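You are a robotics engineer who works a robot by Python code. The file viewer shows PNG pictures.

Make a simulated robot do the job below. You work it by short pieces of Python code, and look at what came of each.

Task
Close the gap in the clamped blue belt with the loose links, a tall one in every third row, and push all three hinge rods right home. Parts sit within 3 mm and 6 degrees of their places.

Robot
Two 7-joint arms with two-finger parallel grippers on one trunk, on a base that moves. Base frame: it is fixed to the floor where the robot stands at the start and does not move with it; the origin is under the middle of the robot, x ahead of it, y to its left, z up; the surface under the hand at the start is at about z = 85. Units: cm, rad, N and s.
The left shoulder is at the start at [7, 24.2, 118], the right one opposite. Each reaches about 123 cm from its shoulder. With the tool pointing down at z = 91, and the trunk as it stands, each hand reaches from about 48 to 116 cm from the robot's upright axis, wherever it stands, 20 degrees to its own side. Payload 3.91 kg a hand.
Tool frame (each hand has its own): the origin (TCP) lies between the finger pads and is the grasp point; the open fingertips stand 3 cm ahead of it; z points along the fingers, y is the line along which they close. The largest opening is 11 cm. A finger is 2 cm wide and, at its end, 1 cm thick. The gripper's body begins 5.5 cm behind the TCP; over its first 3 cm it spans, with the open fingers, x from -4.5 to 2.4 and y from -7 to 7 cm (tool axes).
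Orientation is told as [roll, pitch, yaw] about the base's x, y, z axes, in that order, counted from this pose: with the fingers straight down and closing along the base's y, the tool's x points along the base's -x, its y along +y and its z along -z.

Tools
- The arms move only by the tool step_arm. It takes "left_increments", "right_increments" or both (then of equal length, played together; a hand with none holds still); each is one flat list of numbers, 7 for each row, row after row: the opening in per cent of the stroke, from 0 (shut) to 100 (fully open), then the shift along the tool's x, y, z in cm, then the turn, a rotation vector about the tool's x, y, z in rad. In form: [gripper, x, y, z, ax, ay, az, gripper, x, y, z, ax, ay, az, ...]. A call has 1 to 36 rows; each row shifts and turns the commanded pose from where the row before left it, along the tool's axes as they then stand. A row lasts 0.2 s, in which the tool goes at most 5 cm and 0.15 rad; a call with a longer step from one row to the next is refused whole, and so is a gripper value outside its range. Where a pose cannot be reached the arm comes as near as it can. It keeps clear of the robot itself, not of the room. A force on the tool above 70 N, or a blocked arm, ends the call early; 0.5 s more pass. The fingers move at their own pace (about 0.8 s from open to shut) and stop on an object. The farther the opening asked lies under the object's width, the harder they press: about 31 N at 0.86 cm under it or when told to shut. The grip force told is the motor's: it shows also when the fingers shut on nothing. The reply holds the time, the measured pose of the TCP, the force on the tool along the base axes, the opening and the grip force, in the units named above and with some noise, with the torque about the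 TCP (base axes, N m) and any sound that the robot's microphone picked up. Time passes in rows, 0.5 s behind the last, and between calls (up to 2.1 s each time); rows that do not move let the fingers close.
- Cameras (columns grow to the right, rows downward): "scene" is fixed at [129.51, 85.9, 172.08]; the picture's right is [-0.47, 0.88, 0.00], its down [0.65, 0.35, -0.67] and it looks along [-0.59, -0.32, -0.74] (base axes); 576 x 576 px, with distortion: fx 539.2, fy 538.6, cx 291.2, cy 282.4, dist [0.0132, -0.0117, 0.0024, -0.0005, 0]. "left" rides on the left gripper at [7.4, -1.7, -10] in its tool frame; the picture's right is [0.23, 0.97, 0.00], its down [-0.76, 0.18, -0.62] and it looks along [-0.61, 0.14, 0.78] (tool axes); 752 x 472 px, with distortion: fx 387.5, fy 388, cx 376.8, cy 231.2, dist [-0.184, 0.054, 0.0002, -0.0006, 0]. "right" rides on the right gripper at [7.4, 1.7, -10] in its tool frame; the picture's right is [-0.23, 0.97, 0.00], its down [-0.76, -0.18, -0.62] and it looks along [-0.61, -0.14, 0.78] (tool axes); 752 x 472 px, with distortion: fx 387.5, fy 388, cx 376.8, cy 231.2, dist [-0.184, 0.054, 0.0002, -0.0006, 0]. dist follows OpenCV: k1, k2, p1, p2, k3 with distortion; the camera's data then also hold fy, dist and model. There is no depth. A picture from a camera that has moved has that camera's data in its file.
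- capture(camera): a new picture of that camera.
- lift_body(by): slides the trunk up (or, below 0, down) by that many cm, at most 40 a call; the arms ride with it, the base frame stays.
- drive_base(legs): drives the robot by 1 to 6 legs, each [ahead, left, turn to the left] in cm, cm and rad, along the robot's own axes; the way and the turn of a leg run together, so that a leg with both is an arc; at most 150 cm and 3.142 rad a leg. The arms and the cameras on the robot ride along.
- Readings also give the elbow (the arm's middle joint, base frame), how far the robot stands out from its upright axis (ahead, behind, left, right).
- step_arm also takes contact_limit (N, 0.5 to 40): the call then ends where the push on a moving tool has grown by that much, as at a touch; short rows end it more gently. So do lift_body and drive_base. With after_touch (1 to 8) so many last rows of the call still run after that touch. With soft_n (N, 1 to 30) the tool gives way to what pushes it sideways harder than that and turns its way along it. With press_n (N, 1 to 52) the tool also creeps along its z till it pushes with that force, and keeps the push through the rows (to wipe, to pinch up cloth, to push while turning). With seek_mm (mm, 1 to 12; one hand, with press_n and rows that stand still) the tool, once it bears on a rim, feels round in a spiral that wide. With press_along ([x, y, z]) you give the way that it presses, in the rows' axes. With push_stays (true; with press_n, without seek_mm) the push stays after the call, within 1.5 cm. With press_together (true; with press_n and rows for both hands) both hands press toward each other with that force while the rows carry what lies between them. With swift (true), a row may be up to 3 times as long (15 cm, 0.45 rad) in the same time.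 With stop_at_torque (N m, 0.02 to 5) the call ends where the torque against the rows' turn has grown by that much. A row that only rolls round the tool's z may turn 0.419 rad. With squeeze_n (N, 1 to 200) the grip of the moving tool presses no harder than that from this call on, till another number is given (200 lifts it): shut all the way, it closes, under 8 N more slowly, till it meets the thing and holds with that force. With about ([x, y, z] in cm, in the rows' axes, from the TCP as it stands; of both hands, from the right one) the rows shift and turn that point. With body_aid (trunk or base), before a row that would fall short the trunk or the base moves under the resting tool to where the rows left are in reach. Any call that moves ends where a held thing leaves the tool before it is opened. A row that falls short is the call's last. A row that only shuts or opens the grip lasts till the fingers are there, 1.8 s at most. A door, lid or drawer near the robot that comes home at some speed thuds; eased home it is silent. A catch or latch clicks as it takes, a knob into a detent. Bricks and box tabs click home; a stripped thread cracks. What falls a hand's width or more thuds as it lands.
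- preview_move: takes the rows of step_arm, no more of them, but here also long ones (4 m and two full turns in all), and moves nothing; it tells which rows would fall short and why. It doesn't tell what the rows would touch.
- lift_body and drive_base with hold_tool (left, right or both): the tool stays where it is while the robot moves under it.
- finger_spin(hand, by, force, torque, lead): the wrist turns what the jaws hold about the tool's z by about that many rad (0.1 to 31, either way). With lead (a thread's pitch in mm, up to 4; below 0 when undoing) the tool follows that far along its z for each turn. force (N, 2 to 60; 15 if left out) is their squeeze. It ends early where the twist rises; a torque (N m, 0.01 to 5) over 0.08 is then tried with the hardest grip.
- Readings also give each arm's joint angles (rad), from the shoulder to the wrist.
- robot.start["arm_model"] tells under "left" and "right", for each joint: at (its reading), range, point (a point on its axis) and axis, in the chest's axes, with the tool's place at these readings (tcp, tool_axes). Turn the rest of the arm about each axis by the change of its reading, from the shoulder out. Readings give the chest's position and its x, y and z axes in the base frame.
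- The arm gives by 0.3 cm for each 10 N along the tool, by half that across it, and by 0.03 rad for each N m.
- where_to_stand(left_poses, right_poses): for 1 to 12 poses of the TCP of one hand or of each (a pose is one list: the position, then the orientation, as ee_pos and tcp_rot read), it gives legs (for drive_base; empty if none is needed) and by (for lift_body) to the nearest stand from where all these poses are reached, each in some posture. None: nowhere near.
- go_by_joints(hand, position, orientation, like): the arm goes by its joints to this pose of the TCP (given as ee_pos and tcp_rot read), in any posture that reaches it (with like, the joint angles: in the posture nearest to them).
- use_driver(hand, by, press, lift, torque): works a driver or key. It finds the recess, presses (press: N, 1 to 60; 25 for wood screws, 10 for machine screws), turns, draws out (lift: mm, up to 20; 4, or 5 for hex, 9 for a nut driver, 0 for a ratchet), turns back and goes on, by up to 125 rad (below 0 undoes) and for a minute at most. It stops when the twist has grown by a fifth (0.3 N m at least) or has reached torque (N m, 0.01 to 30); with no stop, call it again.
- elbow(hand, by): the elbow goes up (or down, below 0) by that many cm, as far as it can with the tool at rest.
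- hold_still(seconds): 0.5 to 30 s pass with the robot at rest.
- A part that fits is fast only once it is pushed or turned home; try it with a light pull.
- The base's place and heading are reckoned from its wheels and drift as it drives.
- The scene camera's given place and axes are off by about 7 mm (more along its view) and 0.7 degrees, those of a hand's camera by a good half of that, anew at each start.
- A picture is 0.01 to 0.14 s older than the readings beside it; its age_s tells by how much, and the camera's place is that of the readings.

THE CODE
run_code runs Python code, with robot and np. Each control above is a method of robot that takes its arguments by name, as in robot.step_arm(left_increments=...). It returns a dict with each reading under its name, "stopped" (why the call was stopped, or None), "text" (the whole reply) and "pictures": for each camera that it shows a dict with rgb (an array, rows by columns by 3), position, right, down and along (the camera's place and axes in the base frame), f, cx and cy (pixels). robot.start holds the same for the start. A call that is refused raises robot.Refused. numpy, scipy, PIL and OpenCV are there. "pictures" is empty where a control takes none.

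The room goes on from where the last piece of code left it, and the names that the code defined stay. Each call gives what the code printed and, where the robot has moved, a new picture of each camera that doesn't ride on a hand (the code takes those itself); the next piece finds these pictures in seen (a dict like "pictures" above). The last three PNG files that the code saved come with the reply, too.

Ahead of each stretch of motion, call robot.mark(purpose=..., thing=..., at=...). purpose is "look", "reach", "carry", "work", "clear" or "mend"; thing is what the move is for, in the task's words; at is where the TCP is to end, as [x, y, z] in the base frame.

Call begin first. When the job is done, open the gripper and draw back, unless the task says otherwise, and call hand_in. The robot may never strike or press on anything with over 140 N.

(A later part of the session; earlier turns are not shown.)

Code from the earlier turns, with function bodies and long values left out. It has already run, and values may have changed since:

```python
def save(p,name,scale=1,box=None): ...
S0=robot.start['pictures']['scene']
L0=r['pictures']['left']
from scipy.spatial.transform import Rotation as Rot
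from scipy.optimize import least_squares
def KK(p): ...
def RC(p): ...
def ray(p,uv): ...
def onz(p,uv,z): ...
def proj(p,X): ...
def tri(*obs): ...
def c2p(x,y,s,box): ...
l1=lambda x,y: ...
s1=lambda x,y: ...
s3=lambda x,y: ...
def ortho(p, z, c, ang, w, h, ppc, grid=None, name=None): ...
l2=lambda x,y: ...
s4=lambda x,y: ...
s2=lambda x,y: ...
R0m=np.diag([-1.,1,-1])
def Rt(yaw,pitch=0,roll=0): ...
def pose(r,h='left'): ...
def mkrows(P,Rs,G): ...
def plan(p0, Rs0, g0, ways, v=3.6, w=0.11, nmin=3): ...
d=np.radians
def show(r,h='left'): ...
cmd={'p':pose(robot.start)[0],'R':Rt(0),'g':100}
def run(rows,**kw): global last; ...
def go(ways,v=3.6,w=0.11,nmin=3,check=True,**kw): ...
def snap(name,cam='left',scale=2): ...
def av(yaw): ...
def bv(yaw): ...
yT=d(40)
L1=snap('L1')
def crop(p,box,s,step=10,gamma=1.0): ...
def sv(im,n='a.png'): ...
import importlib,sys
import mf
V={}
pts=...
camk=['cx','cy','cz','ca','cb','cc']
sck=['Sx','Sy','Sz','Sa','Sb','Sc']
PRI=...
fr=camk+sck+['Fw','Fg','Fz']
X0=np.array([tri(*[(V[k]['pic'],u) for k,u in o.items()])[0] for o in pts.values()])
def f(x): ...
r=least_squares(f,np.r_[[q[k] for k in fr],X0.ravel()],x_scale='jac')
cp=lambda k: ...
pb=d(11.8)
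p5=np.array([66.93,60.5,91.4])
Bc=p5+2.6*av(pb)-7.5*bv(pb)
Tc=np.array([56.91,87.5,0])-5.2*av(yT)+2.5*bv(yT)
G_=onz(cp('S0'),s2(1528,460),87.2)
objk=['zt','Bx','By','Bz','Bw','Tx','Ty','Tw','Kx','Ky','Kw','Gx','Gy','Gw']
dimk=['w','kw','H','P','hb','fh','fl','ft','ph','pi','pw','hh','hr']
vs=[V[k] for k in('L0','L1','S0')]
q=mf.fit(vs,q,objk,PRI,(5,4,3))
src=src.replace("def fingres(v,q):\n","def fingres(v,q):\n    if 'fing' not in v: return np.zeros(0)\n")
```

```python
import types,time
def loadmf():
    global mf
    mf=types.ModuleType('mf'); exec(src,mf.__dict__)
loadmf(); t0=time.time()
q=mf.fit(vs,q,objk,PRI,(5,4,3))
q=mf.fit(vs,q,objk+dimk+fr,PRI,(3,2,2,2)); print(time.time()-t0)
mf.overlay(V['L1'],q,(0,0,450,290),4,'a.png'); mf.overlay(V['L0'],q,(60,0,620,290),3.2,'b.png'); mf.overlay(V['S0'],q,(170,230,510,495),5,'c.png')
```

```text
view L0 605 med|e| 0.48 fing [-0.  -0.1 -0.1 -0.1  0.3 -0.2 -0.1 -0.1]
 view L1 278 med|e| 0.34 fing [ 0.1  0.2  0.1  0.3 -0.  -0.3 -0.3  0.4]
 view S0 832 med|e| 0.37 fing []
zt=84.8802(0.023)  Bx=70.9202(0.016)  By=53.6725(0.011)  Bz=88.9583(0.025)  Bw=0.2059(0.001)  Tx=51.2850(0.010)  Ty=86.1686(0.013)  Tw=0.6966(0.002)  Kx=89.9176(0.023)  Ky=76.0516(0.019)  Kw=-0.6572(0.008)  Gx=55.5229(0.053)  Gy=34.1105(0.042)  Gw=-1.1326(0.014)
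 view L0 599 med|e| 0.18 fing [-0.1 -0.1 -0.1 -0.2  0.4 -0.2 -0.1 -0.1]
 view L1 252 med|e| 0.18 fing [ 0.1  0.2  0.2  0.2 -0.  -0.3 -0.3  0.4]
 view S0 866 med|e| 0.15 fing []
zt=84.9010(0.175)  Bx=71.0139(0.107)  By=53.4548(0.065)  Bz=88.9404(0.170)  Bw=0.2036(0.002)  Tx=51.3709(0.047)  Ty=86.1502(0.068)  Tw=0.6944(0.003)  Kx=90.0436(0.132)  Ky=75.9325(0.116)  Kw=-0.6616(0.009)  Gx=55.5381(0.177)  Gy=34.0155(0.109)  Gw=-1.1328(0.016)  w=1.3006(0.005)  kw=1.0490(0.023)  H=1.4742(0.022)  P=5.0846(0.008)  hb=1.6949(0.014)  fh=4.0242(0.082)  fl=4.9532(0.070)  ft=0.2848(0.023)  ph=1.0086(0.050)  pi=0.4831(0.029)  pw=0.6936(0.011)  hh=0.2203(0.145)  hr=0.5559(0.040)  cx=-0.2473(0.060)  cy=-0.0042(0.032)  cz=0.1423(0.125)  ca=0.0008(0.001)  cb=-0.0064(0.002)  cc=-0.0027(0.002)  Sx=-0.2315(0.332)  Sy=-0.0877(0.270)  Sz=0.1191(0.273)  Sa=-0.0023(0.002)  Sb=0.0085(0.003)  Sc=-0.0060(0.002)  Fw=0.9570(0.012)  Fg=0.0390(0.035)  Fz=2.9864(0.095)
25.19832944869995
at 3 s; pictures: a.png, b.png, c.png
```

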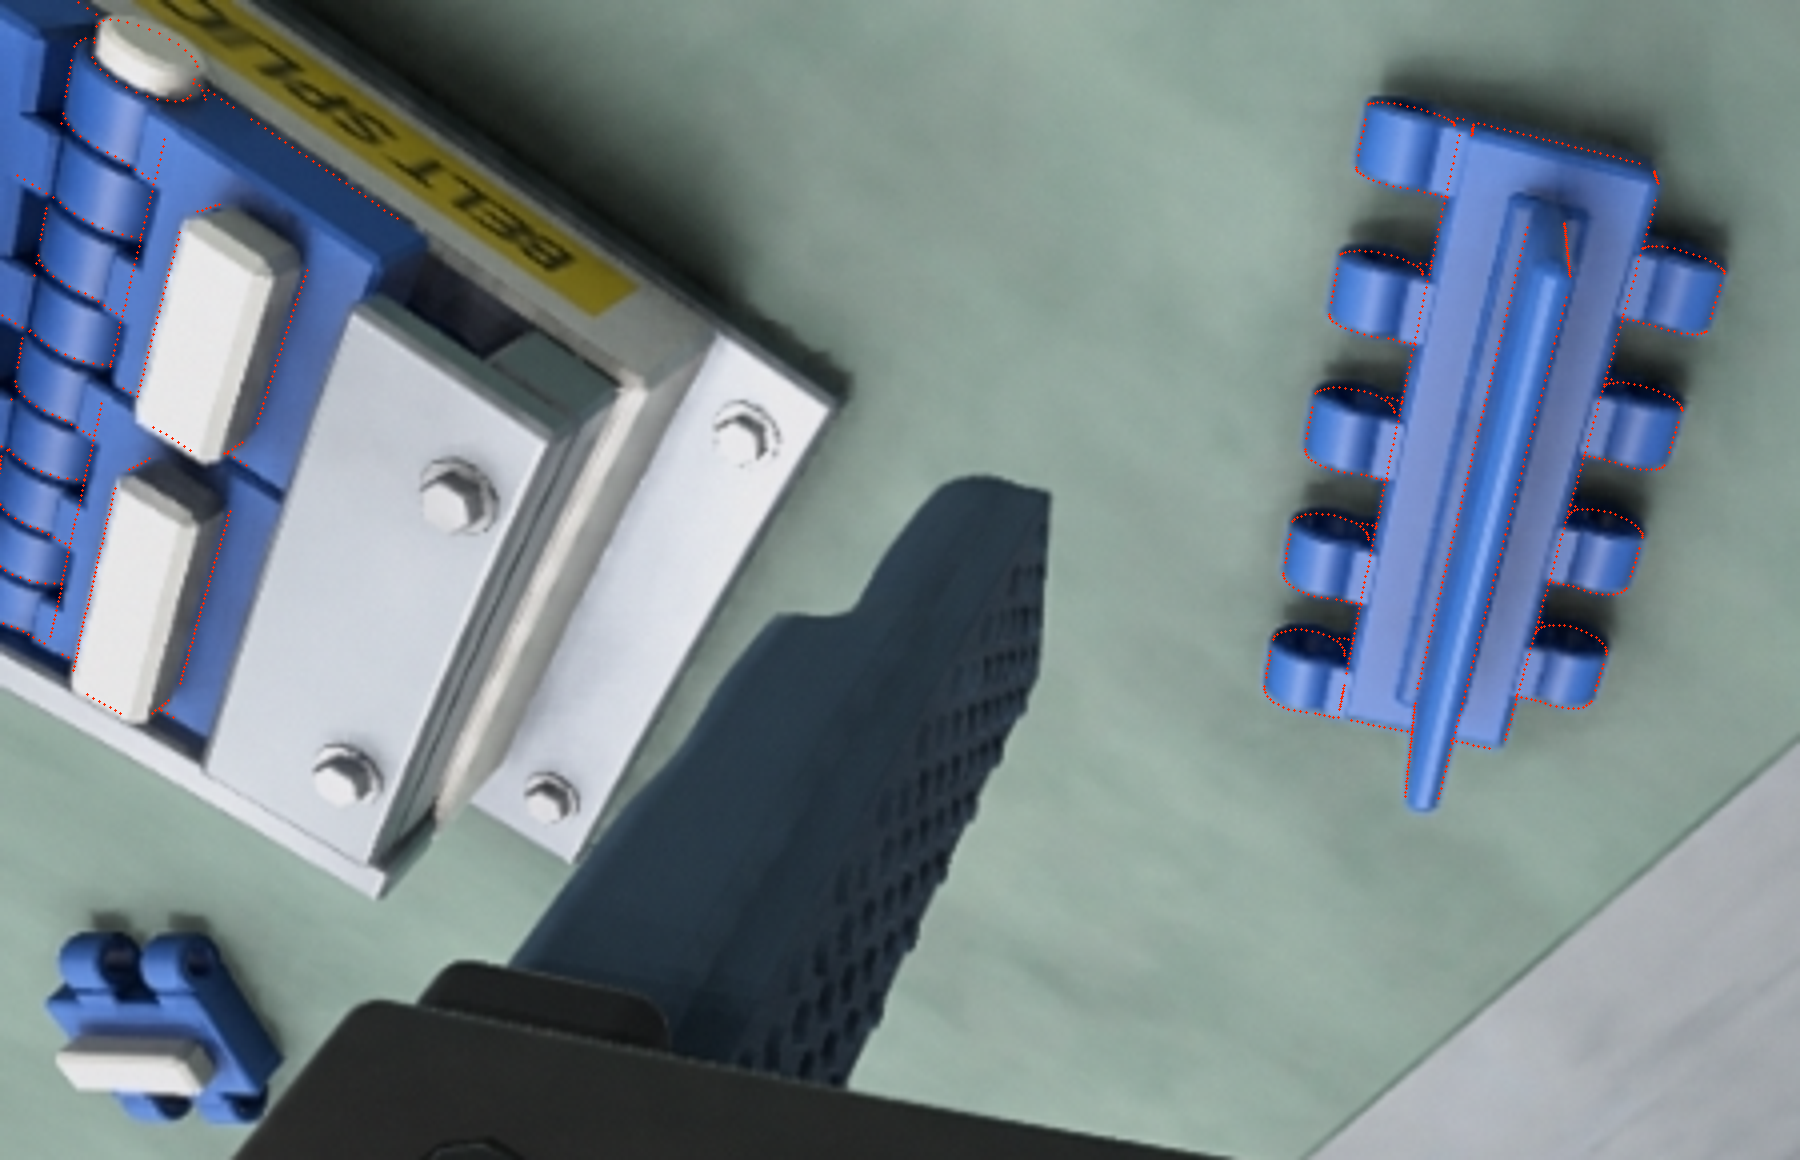

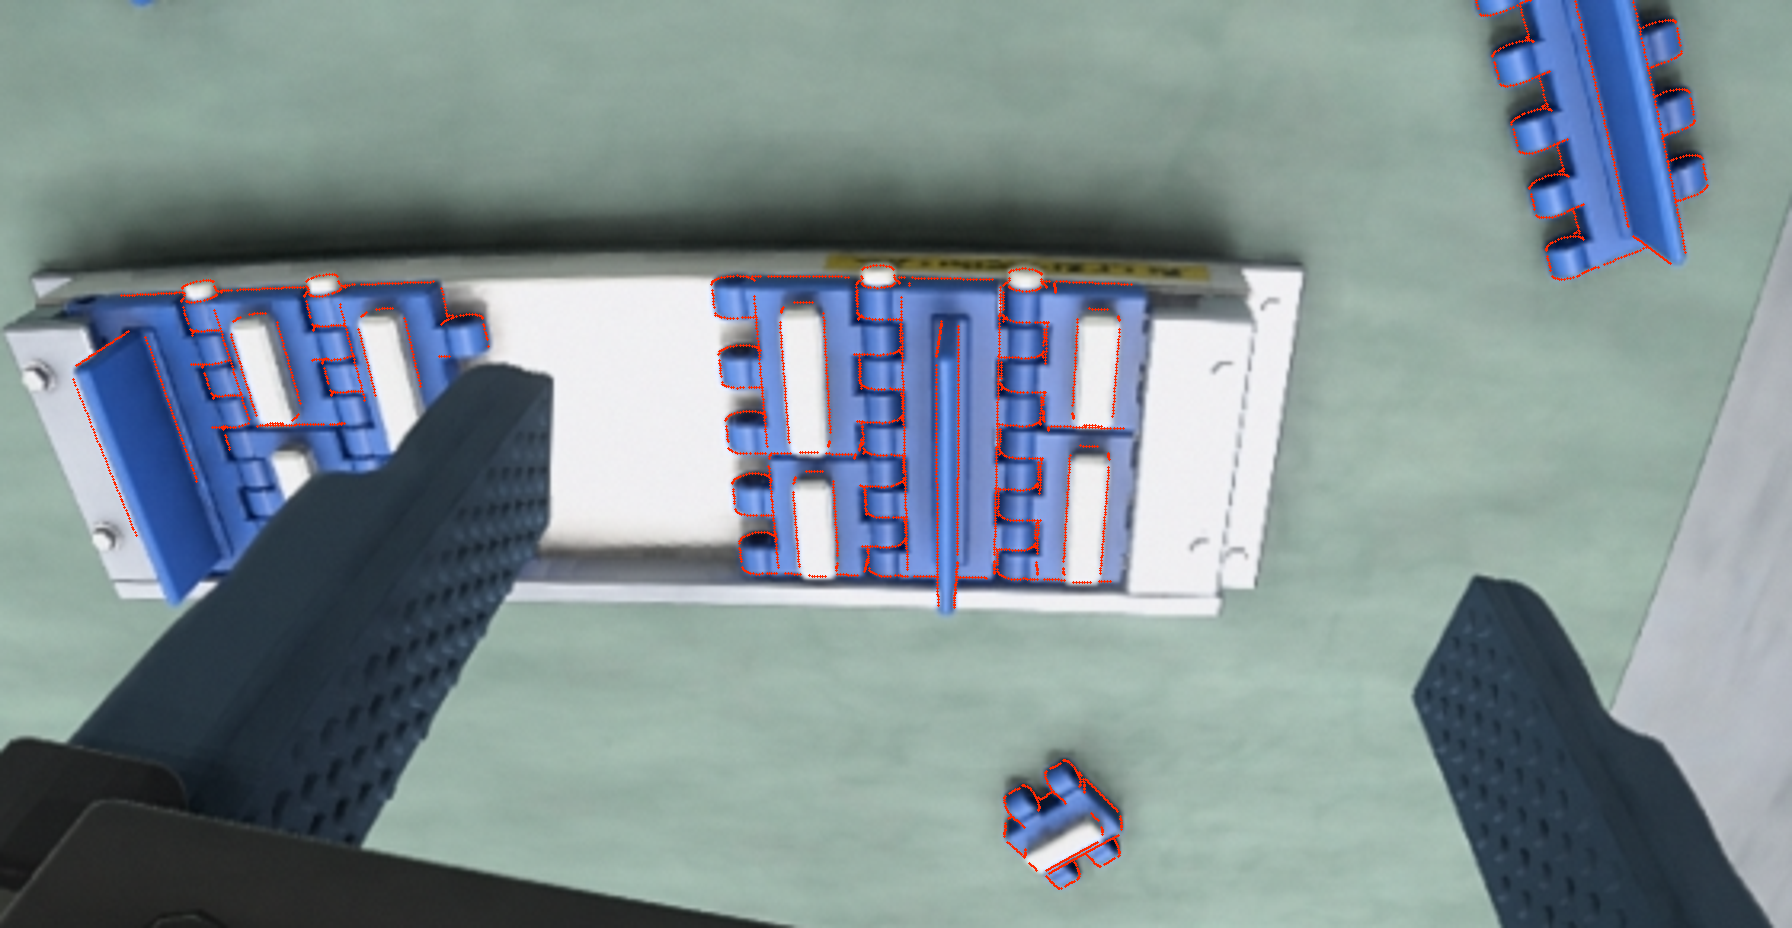

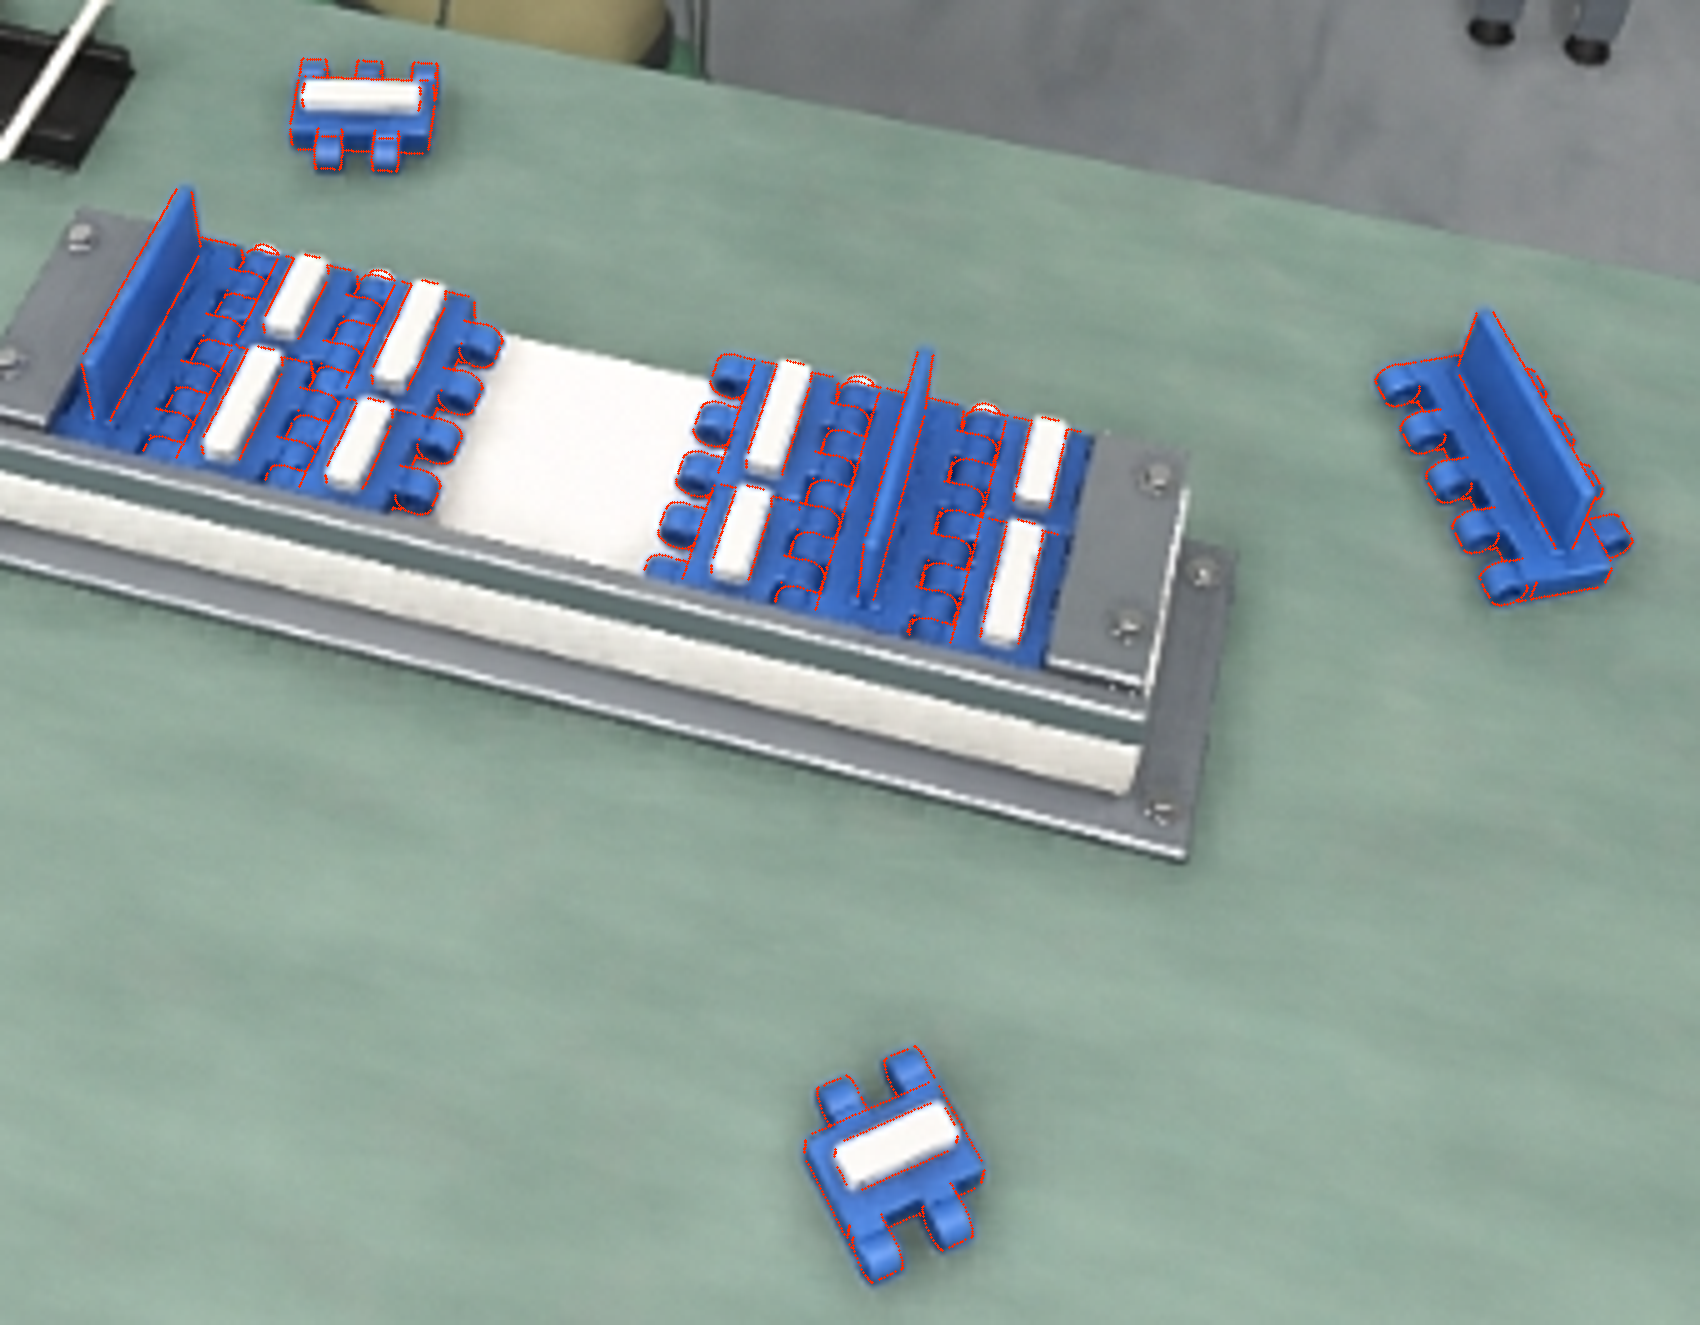

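```python
def sync():
    pic=robot.capture(camera='left')['pictures']['left']; t,R=mf.toolpose(pic)
    print('tool',t,Rot.from_matrix(R@R0m).as_euler('xyz'),' minus cmd',t-cmd['p'],Rot.from_matrix(R@cmd['R'].T).as_rotvec())
    cmd['p'],cmd['R']=t,R; return pic
sync()
gT=np.array([q['Tx'],q['Ty'],91.0]); RT=Rt(q['Tw'])
robot.mark(purpose='reach',thing='tall link',at=[float(x) for x in gT])
go([(gT+[0,0,5]-0.3*av(yT),RT,42),(gT,RT,32)],v=2.6)
L2=sync(); save(L2,'L2.png',2)
```

```text
tool [ 48.729  83.577 103.222] [-0.002 -0.001  0.695]  minus cmd [-0.007  0.048  0.222] [-0.001 -0.002 -0.003]
t 5.5 stopped None | pos [51.47, 86.15, 90.81] rot [-0.001, 0.003, 0.695] F [0.0, -0.8, 0.2] T [-0.02, -0.01, 0.0] gap 3.52 grip 0.1
   joints [0.473, 1.815, -0.85, 1.665, 1.765, -1.189, 0.599] chest [0.83, 0.52, 118.03]
    ["left joints allow a turn about the tool's z of: [3.491, -2.443]"]
   meas-cmd [ 0.099 -0.    -0.19 ] [-0.003  0.002  0.001]
tool [51.399 86.112 91.   ] [-0.001  0.001  0.695]  minus cmd [ 0.028 -0.038 -0.   ] [-0.002  0.     0.001]
at 5 s; pictures: scene, L2.png
```

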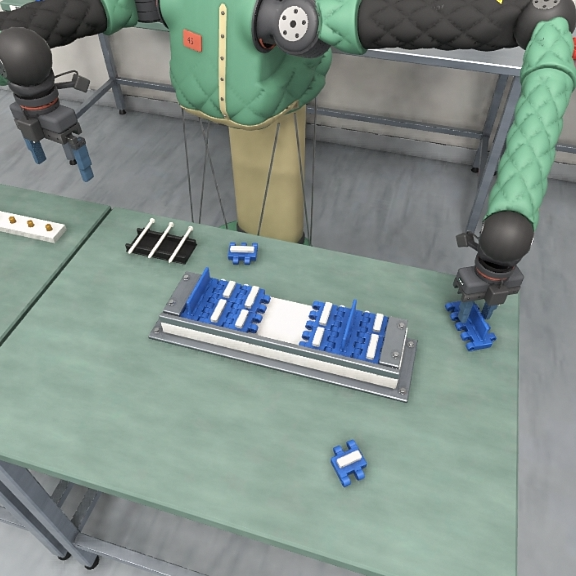

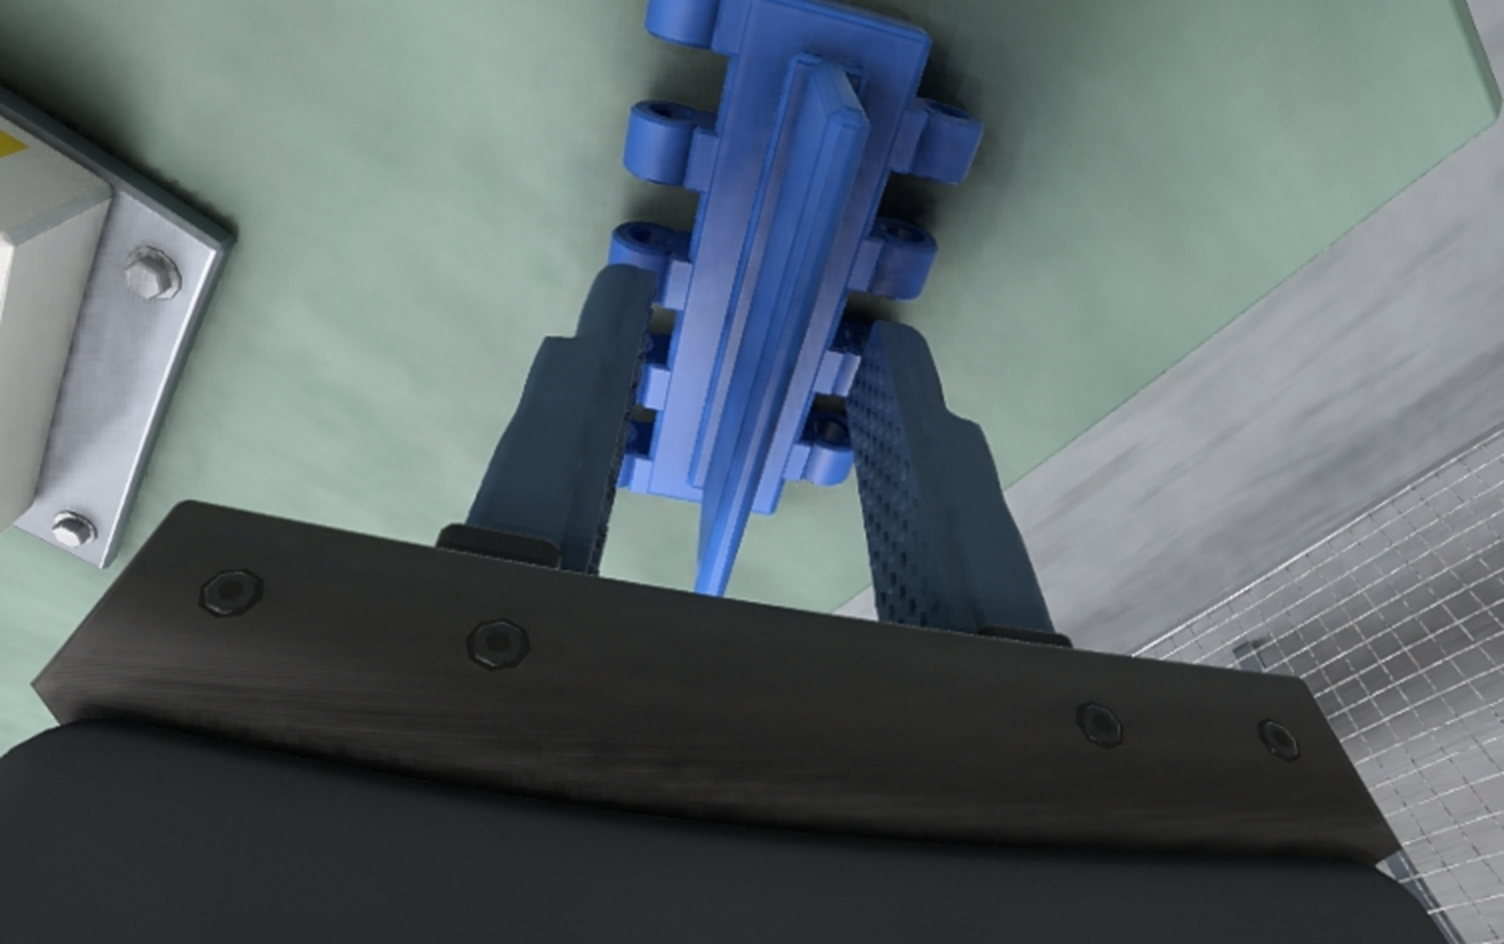

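```python
V['L2']=mf.mkview(L2,'left',[('tall','T','table')],3.52); V['L2']['name']='L2'
mf.overlay(V['L2'],q,(280,0,520,300),4,'a.png')
vs=[V[k] for k in('L0','L1','S0','L2')]
q=mf.fit(vs,q,objk+dimk+fr,PRI,(3,2,2))
mf.overlay(V['L2'],q,(280,0,520,300),4,'b.png')
t,R=mf.opose(q,V['L2'],'T','table'); tp,Rp=V['L2']['tool']; print(Rp.T@(t-tp))
```

```text
view L0 589 med|e| 0.21 fing [ 0.1 -0.5 -0.1 -0.5  0.4  0.3 -0.3  0.2]
 view L1 253 med|e| 0.23 fing [ 0.4 -0.1  0.2 -0.   0.1  0.1 -0.4  0.6]
 view S0 860 med|e| 0.15 fing []
 view L2 100 med|e| 0.21 fing []
zt=84.9492(0.146)  Bx=71.1693(0.082)  By=53.6162(0.036)  Bz=88.8922(0.150)  Bw=0.2086(0.001)  Tx=51.3582(0.037)  Ty=86.2221(0.050)  Tw=0.6987(0.002)  Kx=90.1447(0.101)  Ky=76.2223(0.071)  Kw=-0.6575(0.009)  Gx=55.8504(0.148)  Gy=34.1435(0.092)  Gw=-1.1269(0.016)  w=1.2990(0.004)  kw=1.0606(0.019)  H=1.4834(0.020)  P=5.0856(0.007)  hb=1.6862(0.011)  fh=4.0111(0.076)  fl=4.9586(0.066)  ft=0.2842(0.017)  ph=1.0061(0.047)  pi=0.4867(0.029)  pw=0.6938(0.011)  hh=0.2185(0.150)  hr=0.5443(0.041)  cx=-0.2263(0.047)  cy=-0.0935(0.016)  cz=0.1788(0.116)  ca=-0.0027(0.001)  cb=-0.0093(0.001)  cc=-0.0076(0.001)  Sx=-0.0238(0.294)  Sy=0.3100(0.245)  Sz=-0.0028(0.272)  Sa=-0.0014(0.002)  Sb=0.0108(0.003)  Sc=-0.0008(0.002)  Fw=0.9567(0.011)  Fg=0.0366(0.030)  Fz=2.9804(0.094)
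[-0.046  0.118  6.05 ]
at 5 s; pictures: a.png, b.png
```

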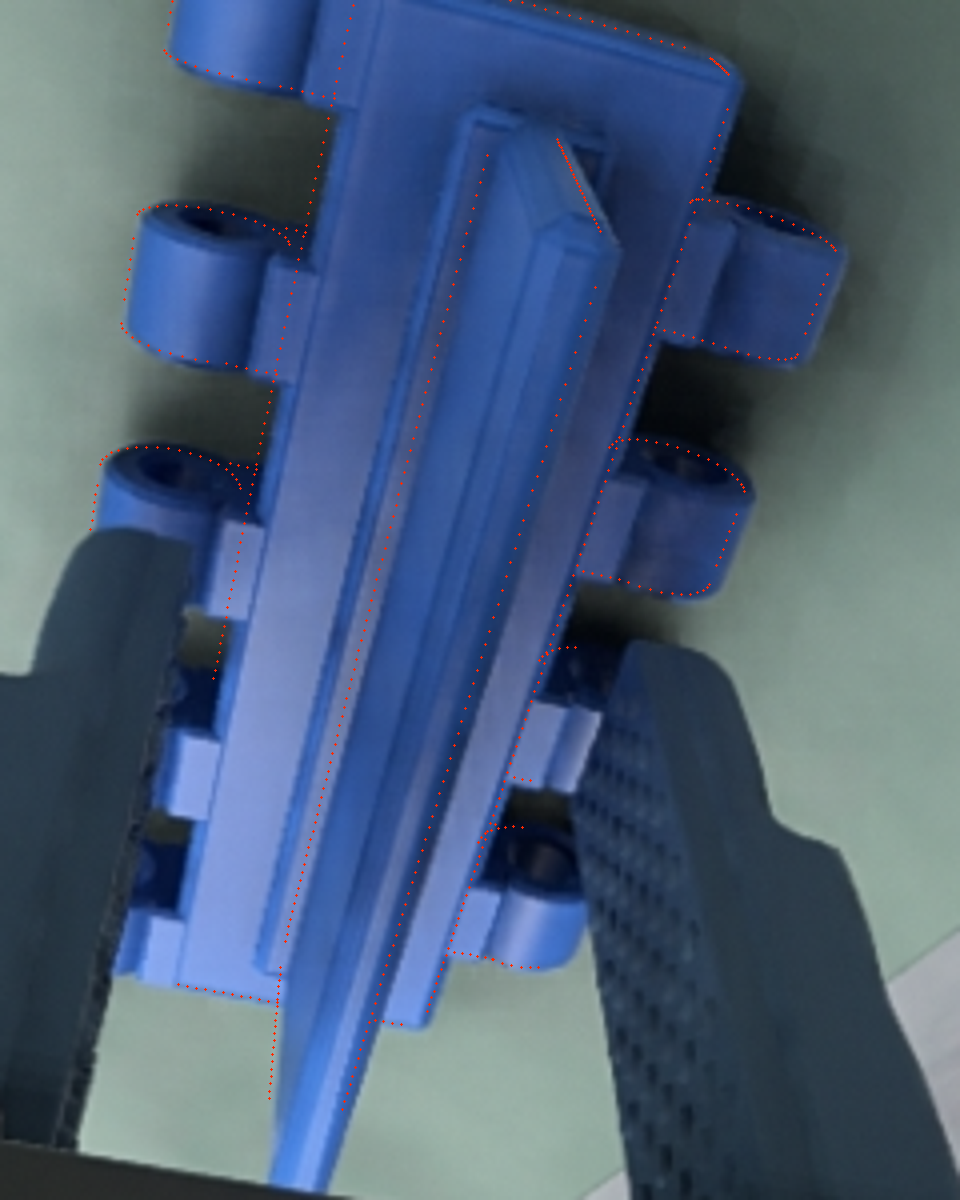

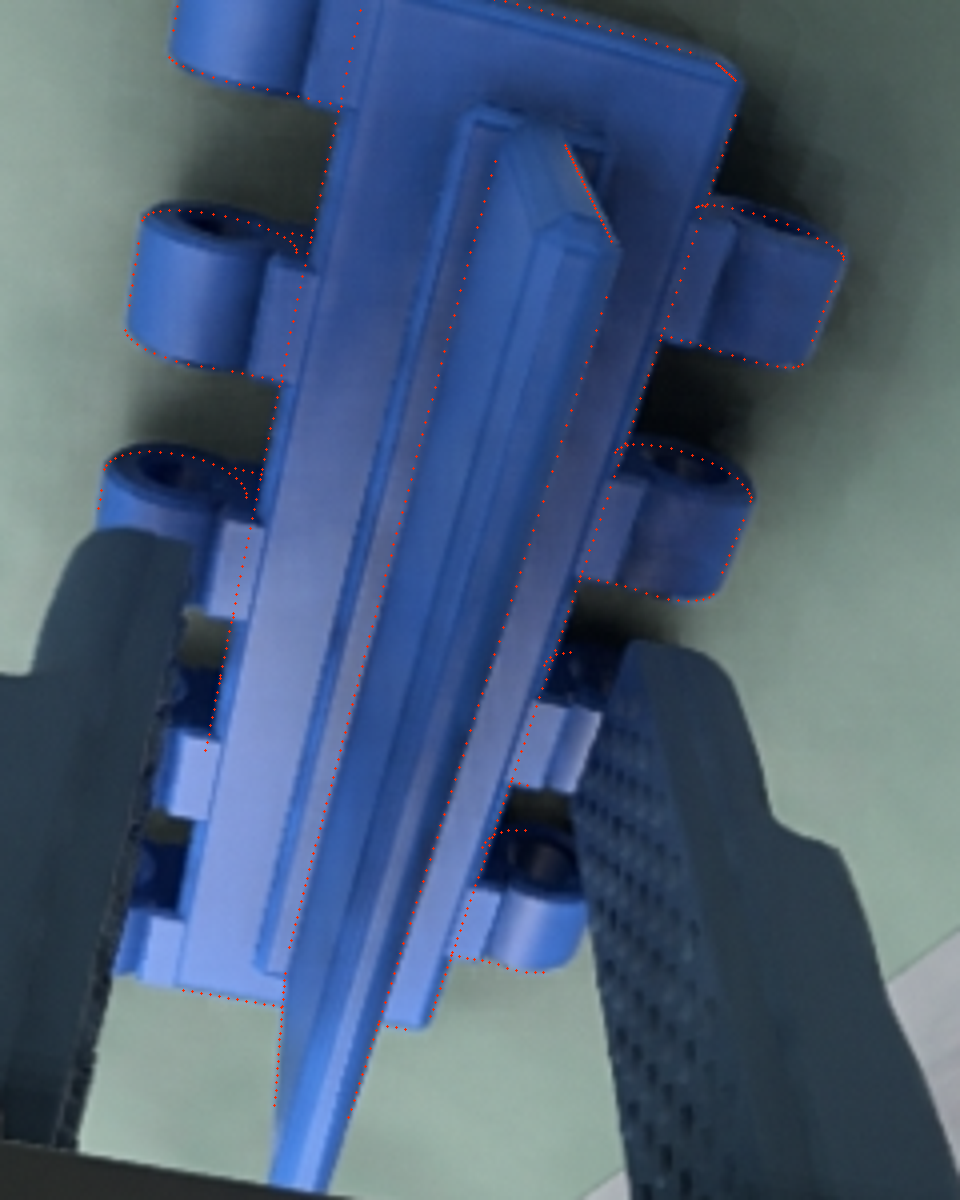

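```python
r=run([0,0,0.05,0,0,0,0]+[0,0,0,0,0,0,0]*2)
assert 0.2<r['left_finger_gap']<0.9
L3=sync()
def B2W(a,b,z=0): return np.array([q['Bx'],q['By'],0])+a*av(q['Bw'])+b*bv(q['Bw'])+[0,0,z]
RB=Rt(q['Bw'])
tgt=B2W(0,-2.54,97.6)
robot.mark(purpose='carry',thing='tall link',at=[float(x) for x in B2W(0,-2.54,95)])
go([(cmd['p']+[0.3,-0.5,6],RT,0),(B2W(-8,24,103.5),Rt(d(30)),0),(B2W(-1.5,4,103.3),Rt(q['Bw']+0.03),0),(B2W(-0.1,-2.3,100.3),RB,0),(tgt,RB,0)],v=3.4)
L4=sync(); save(L4,'L4.png',2)
```

```text
t 6.5 stopped None | pos [51.3, 86.09, 90.91] rot [-0.001, 0.005, 0.696] F [-0.6, -1.4, 1.4] T [0.02, -0.02, -0.01] gap 0.52 grip 31.2
   joints [0.471, 1.817, -0.852, 1.663, 1.768, -1.189, 0.595] chest [0.82, 0.51, 118.03]
    ["left joints allow a turn about the tool's z of: [3.491, -2.443]"]
   meas-cmd [-0.067 -0.06  -0.09 ] [-0.002  0.003  0.001]
tool [51.319 86.089 90.927] [0.    0.005 0.693]  minus cmd [-0.048 -0.061 -0.072] [-0.001  0.003 -0.002]
t 11.4 stopped None | pos [71.59, 51.32, 97.5] rot [0.004, -0.003, 0.215] F [-0.5, 0.1, -1.2] T [0.01, 0.0, 0.02] gap 0.52 grip 30.6
   joints [0.915, 1.173, -0.763, 1.847, 1.374, -1.808, 0.763] chest [1.16, 0.53, 117.98]
    ["left joints allow a turn about the tool's z of: [3.665, -2.269]"]
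   meas-cmd [-0.105  0.189 -0.1  ] [ 0.005 -0.002  0.006]
tool [71.508 51.309 97.403] [ 0.005 -0.005  0.215]  minus cmd [-0.187  0.178 -0.197] [ 0.006 -0.004  0.006]
at 11 s; pictures: scene, L4.png
```

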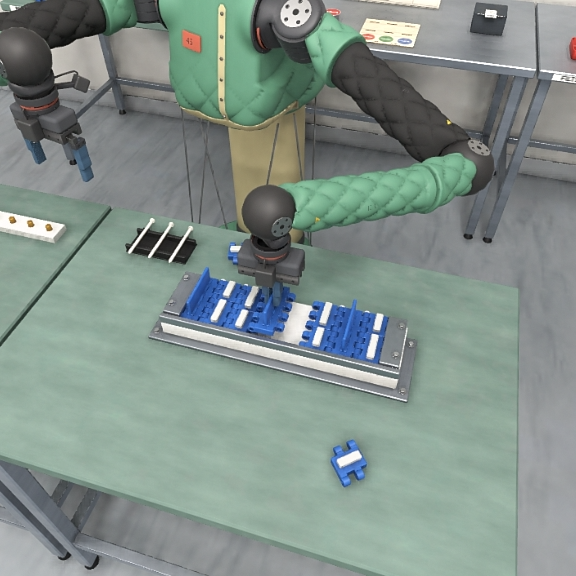

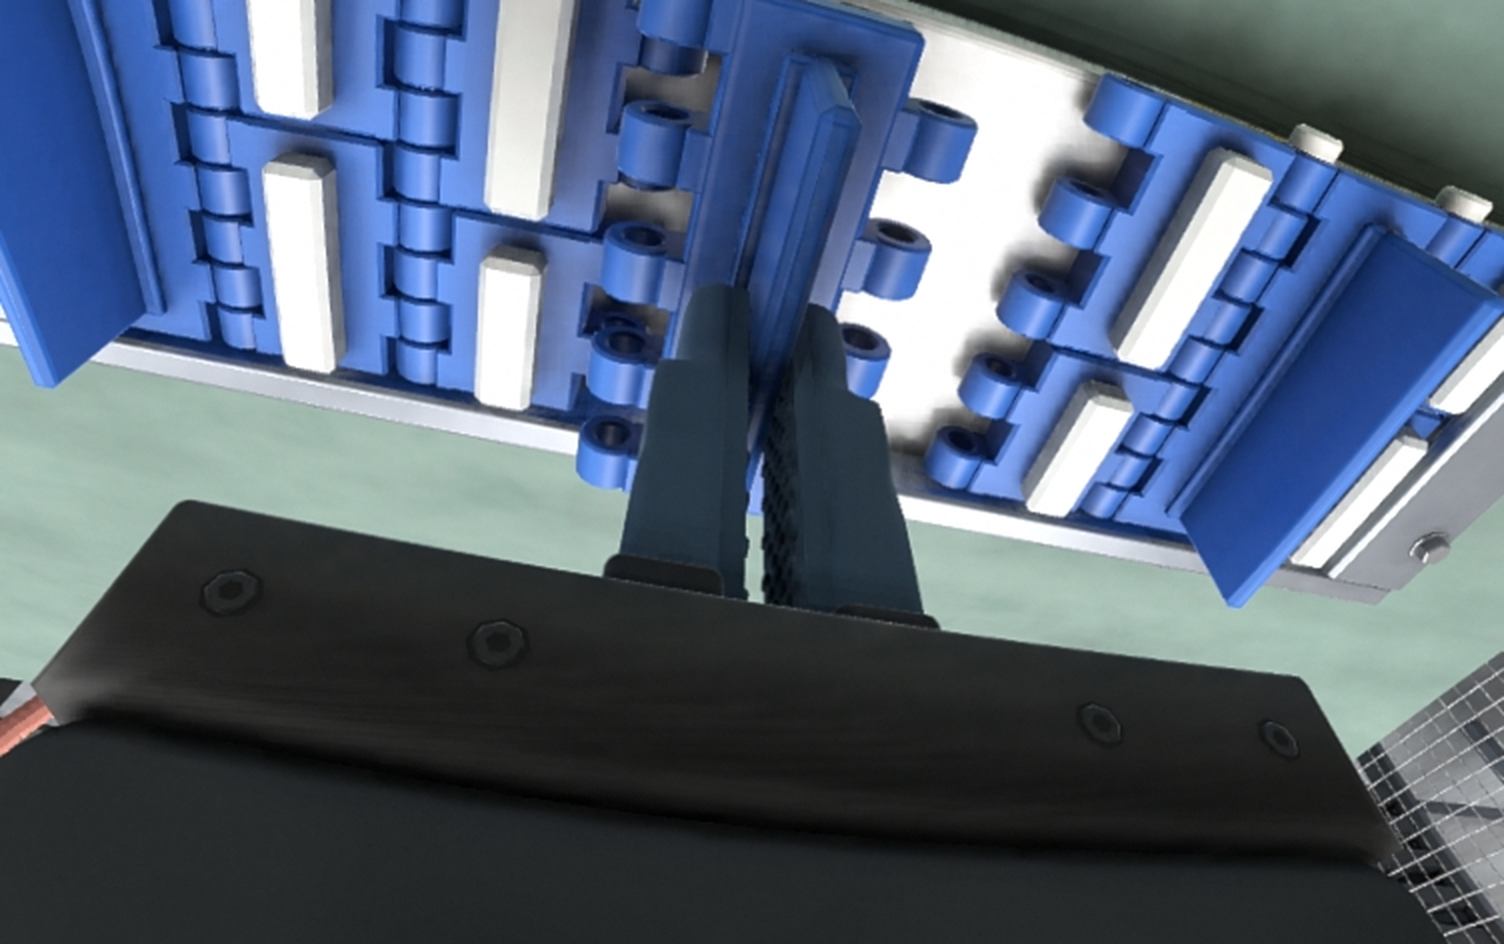

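```python
src=src.replace("    t,R=v['tool']\n    return t+R@(MT","    t,R=vtool(v,q)\n    return t+R@(MT").replace("tp,Rt=v['tool']; Ru","tp,Rt=vtool(v,q); Ru").replace("o,Rc=campose(v,q); t,R=v['tool']; out=[]","o,Rc=campose(v,q); t,R=vtool(v,q); out=[]")
src+='''
def vtool(v,q):
    t,R=v['tool']; n=v.get('name','?')+'_'
    if n+'x' not in q: return t,R
    return t+[q[n+'x'],q[n+'y'],q[n+'z']],Rot.from_rotvec([q[n+'a'],q[n+'b'],q[n+'c']]).as_matrix()@R
'''
loadmf()
def addview(n,pic,objs,gap): 
    V[n]=mf.mkview(pic,'left',objs,gap); V[n]['name']=n; return V[n]
def pk(n): 
    ks=[n+'_'+c for c in 'xyzabc']
    for k in ks: PRI[k]=(0,0.05 if k[-1] in 'xyz' else 0.0015)
    return ks
def six(n): return [n+c for c in 'xyzrpw']
def rel(qq,v,n,fr_):
    t,R=mf.opose(qq,v,n,fr_); tb,Rb=mf.opose(qq,v,'B','world')
    return Rb.T@(t-tb),Rot.from_matrix(Rb.T@R).as_euler('xyz')
addview('L3',L3,[('tall','H','tool')],0.55); addview('L4',L4,[('tall','H','tool'),('belt','B','world')],0.55)
q.update(Hx=0.1,Hy=0,Hz=-6.0,Hr=0,Hp=0,Hw=0)
PRI.update(Hr=(0,0.02),Hp=(0,0.03),Hw=(0,0.02))
q4=mf.fit([V['L4']],q,six('H')+['Bx','By','Bz','Bw'],PRI,(6,4,3,2))
print(rel(q4,V['L4'],'H','tool'))
q4=mf.fit([V['L4']],q4,six('H')+six('B'),PRI,(2,2))
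print(rel(q4,V['L4'],'H','tool'))
mf.overlay(V['L4'],q4,(100,0,650,300),3.3,'a.png')
```

```text
view L4 359 med|e| 0.29 fing []
Hx=0.0143(0.028)  Hy=0.0018(0.020)  Hz=-5.9420(0.044)  Hr=0.0004(0.010)  Hp=0.0090(0.011)  Hw=0.0055(0.004)  Bx=70.9356(0.009)  By=53.4894(0.006)  Bz=88.9437(0.013)  Bw=0.2085(0.001)
(array([ 0.151, -2.222,  2.517]), array([0.005, 0.004, 0.012]))
 view L4 354 med|e| 0.29 fing []
Hx=0.0508(0.032)  Hy=0.0123(0.020)  Hz=-5.9802(0.046)  Hr=0.0052(0.010)  Hp=0.0026(0.012)  Hw=0.0050(0.003)  Bx=70.9456(0.011)  By=53.4828(0.008)  Bz=88.9236(0.012)  Br=0.0067(0.002)  Bp=-0.0002(0.004)  Bw=0.2095(0.001)
(array([ 0.177, -2.186,  2.514]), array([ 0.003, -0.002,  0.01 ]))
at 11 s; pictures: a.png
```

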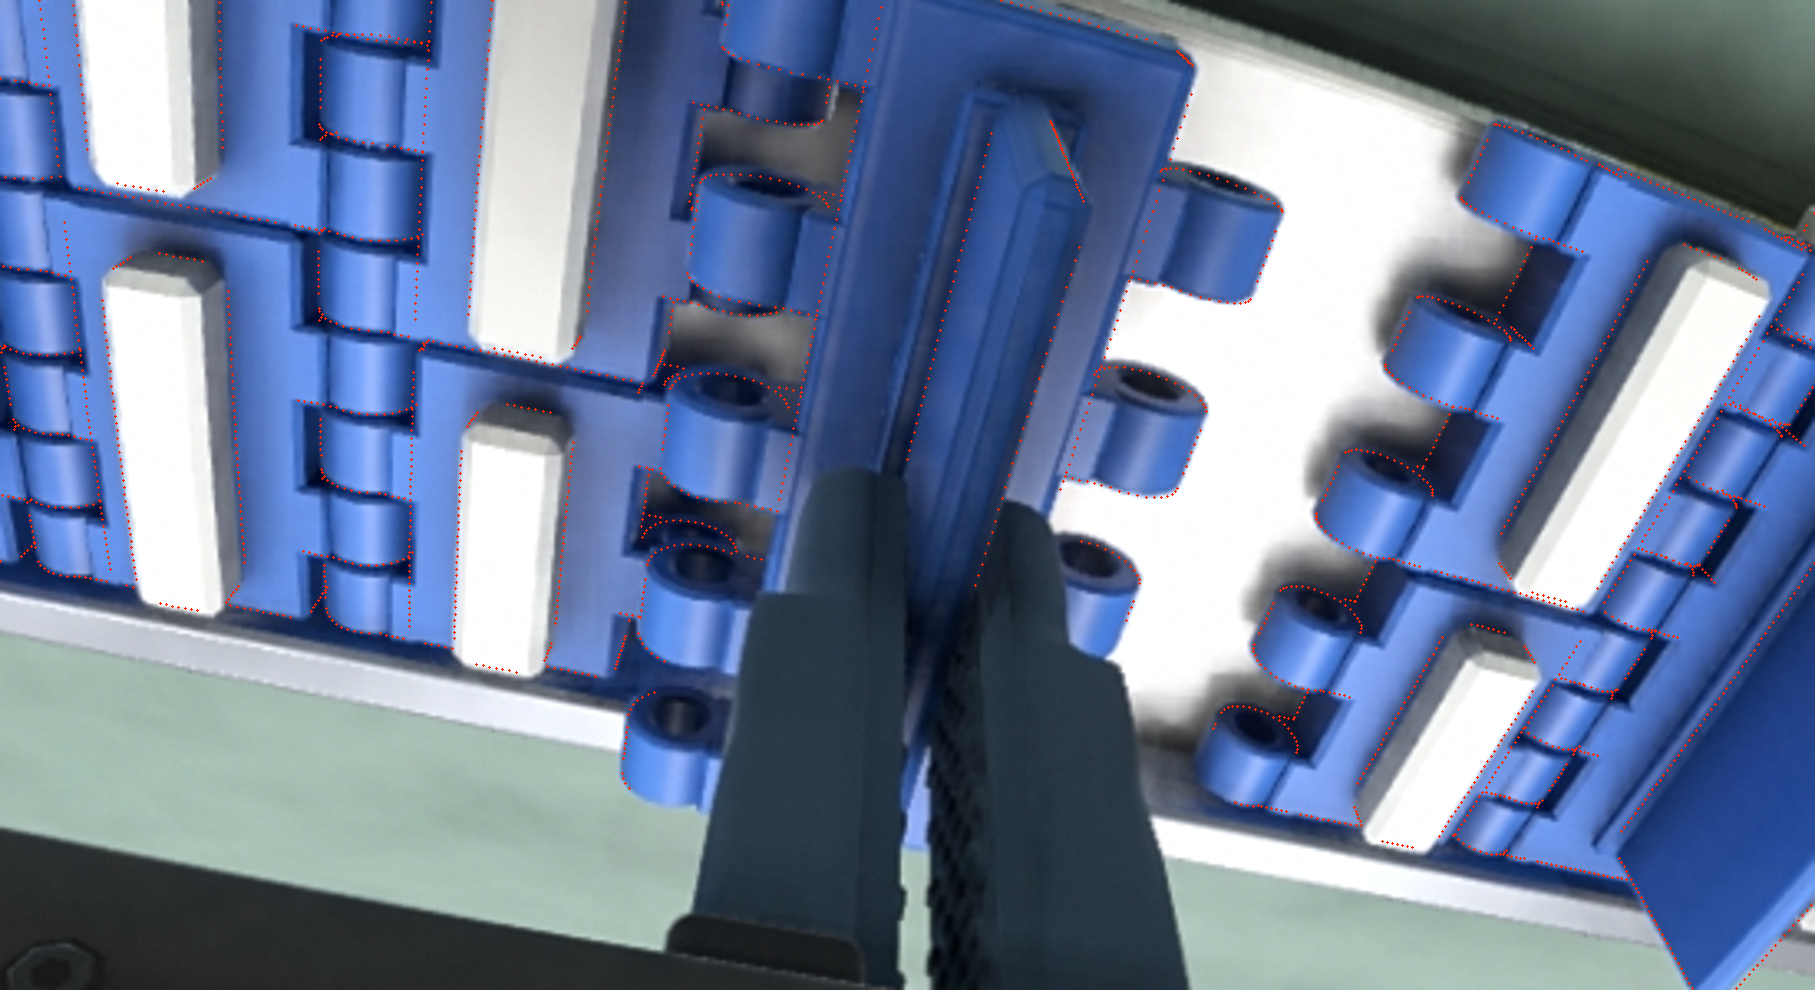

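```python
src=src.replace("out.append(((pj(v['pic'],o,Rc,X)-m['uv'])*m['n']).sum(1)*m['w']*v['wt'])","out.append((((pj(v['pic'],o,Rc,X)-m['uv'])*m['n']).sum(1)+m['sg']*g(q,v.get('name','?')+'_e'))*m['w']*v['wt'])").replace("M.append(dict(oi=oi,","M.append(dict(oi=oi,sg=np.where(ms[good]==1,-1.,1.),")
loadmf()
def ek(n): PRI[n+'_e']=(0,0.3); return [n+'_e']
names=['L0','L1','L2','L3','L4']
q.update({k:q4[k] for k in six('H')}); q.update(L4_x=0.1,L4_y=0.05,L4_z=0,L4_a=0,L4_b=0,L4_c=0,Bx=71.04,By=53.54)
t0=time.time()
qa=mf.fit([V[n] for n in names]+[V['S0']],q,objk+dimk+fr+six('H')+sum([pk(n)+ek(n) for n in names],[])+ek('S0'),PRI,(3,2,2))
print(time.time()-t0, rel(qa,V['L4'],'H','tool'))
```

```text
view L0 593 med|e| 0.18 fing [-0.   0.  -0.  -0.1  0.3 -0.3 -0.1 -0.2]
 view L1 250 med|e| 0.15 fing [-0.   0.3  0.1  0.3 -0.  -0.4 -0.3  0.3]
 view L2 113 med|e| 0.13 fing []
 view L3 111 med|e| 0.12 fing []
 view L4 394 med|e| 0.22 fing []
 view S0 854 med|e| 0.15 fing []
zt=84.9383(0.151)  Bx=70.9442(0.070)  By=53.4665(0.048)  Bz=88.9848(0.145)  Bw=0.2023(0.002)  Tx=51.2989(0.052)  Ty=86.1376(0.060)  Tw=0.6938(0.002)  Kx=89.9509(0.098)  Ky=75.9113(0.075)  Kw=-0.6632(0.009)  Gx=55.4426(0.141)  Gy=34.0284(0.105)  Gw=-1.1322(0.016)  w=1.2967(0.003)  kw=1.1339(0.015)  H=1.5095(0.020)  P=5.0800(0.009)  hb=1.6753(0.010)  fh=3.9750(0.071)  fl=4.9728(0.033)  ft=0.2896(0.017)  ph=0.9994(0.032)  pi=0.4824(0.017)  pw=0.6765(0.010)  hh=0.1919(0.149)  hr=0.5610(0.037)  cx=-0.2235(0.059)  cy=-0.0028(0.029)  cz=0.1041(0.126)  ca=0.0009(0.001)  cb=-0.0063(0.002)  cc=-0.0020(0.001)  Sx=-0.3262(0.297)  Sy=-0.1039(0.249)  Sz=0.0734(0.283)  Sa=-0.0027(0.002)  Sb=0.0088(0.003)  Sc=-0.0065(0.002)  Fw=0.9599(0.012)  Fg=0.0545(0.036)  Fz=2.9907(0.095)  Hx=-0.0232(0.060)  Hy=-0.0075(0.019)  Hz=-5.9790(0.142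)  Hr=0.0017(0.008)  Hp=0.0093(0.008)  Hw=-0.0014(0.003)  L0_x=-0.0127(0.042)  L0_y=0.0134(0.041)  L0_z=-0.0051(0.039)  L0_a=0.0002(0.001)  L0_b=0.0004(0.001)  L0_c=-0.0003(0.001)  L0_e=0.0854(0.089)  L1_x=-0.0102(0.035)  L1_y=0.0321(0.037)  L1_z=0.0138(0.037)  L1_a=0.0010(0.001)  L1_b=0.0004(0.001)  L1_c=-0.0005(0.001)  L1_e=-0.0759(0.143)  L2_x=-0.0014(0.036)  L2_y=-0.0501(0.036)  L2_z=-0.0095(0.042)  L2_a=-0.0000(0.001)  L2_b=-0.0001(0.001)  L2_c=-0.0001(0.001)  L2_e=-0.1550(0.225)  L3_x=0.0000(0.050)  L3_y=-0.0000(0.050)  L3_z=0.0000(0.050)  L3_a=-0.0000(0.001)  L3_b=0.0000(0.001)  L3_c=0.0000(0.001)  L3_e=-0.1062(0.210)  L4_x=0.0260(0.043)  L4_y=0.0051(0.042)  L4_z=0.0004(0.038)  L4_a=-0.0007(0.001)  L4_b=-0.0004(0.001)  L4_c=0.0004(0.001)  L4_e=-0.0440(0.174)  S0_e=0.0972(0.058)
33.14607334136963 (array([ 0.152, -2.211,  2.439]), array([0.005, 0.004, 0.012]))
at 11 s; pictures: none, as the robot has not moved
```

```python
q=qa
pic=sync()
def corr(relp,rele,goal,hp):
    # new tool pose that brings the held part from rel pose to goal (belt frame); hp = part origin in upright tool frame
    Rb=Rot.from_euler('z',q['Bw']).as_matrix()
    dR=Rb@Rot.from_euler('xyz',rele).as_matrix().T@Rb.T
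    o=cmd['p']+cmd['R']@R0m@np.array(hp); on=o+Rb@(np.array(goal)-relp)
    return on+dR@(cmd['p']-o),dR@cmd['R']
hp=[q['Hx'],q['Hy'],q['Hz']]
rp,re=np.array([0.152,-2.21,2.47]),np.array([0.005,0.004,0.011])
p1,R1=corr(rp,re,[-0.02,-2.54,1.8],hp); p2,R2=corr(rp,re,[-0.02,-2.54,0.6],hp)
print(p1,p2,Rot.from_matrix(R2@R0m).as_euler('xyz'))
r=go([(p1,R1,0),(p2,R2,0)],v=0.45,contact_limit=5)
L5=sync(); addview('L5',L5,[('tall','H','tool'),('belt','B','world')],0.55)
q5=mf.fit([V['L5']],q,six('H')+['Bx','By','Bz','Bw']+ek('L5'),PRI,(4,3,2))
print(rel(q5,V['L5'],'H','tool'))
mf.overlay(V['L5'],q5,(150,0,650,300),3.3,'a.png')
```

```text
tool [71.508 51.309 97.403] [ 0.005 -0.005  0.215]  minus cmd [0. 0. 0.] [0. 0. 0.]
[71.376 50.976 96.733] [71.376 50.976 95.533] [-0.    -0.009  0.204]
t 13.4 stopped None | pos [71.53, 50.85, 95.57] rot [0.0, -0.004, 0.203] F [-0.7, 1.0, -1.4] T [0.06, 0.0, 0.03] gap 0.52 grip 31.0
   joints [0.89, 1.171, -0.77, 1.85, 1.36, -1.782, 0.756] chest [1.16, 0.54, 117.98]
    ["left joints allow a turn about the tool's z of: [3.665, -2.269]"]
   meas-cmd [ 0.154 -0.126  0.037] [-0.001  0.005 -0.001]
tool [71.537 50.838 95.59 ] [ 0.002 -0.005  0.203]  minus cmd [ 0.16  -0.138  0.058] [ 0.001  0.004 -0.001]
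 view L5 310 med|e| 0.19 fing []
Hx=-0.0268(0.037)  Hy=-0.0125(0.043)  Hz=-5.9436(0.128)  Hr=-0.0038(0.018)  Hp=0.0092(0.017)  Hw=0.0014(0.007)  Bx=71.0320(0.010)  By=53.4458(0.007)  Bz=89.1002(0.014)  Bw=0.2029(0.001)  L5_e=-0.1049(0.119)
(array([-0.028, -2.659,  0.547]), array([-0.002,  0.004,  0.001]))
at 13 s; pictures: scene, a.png
```

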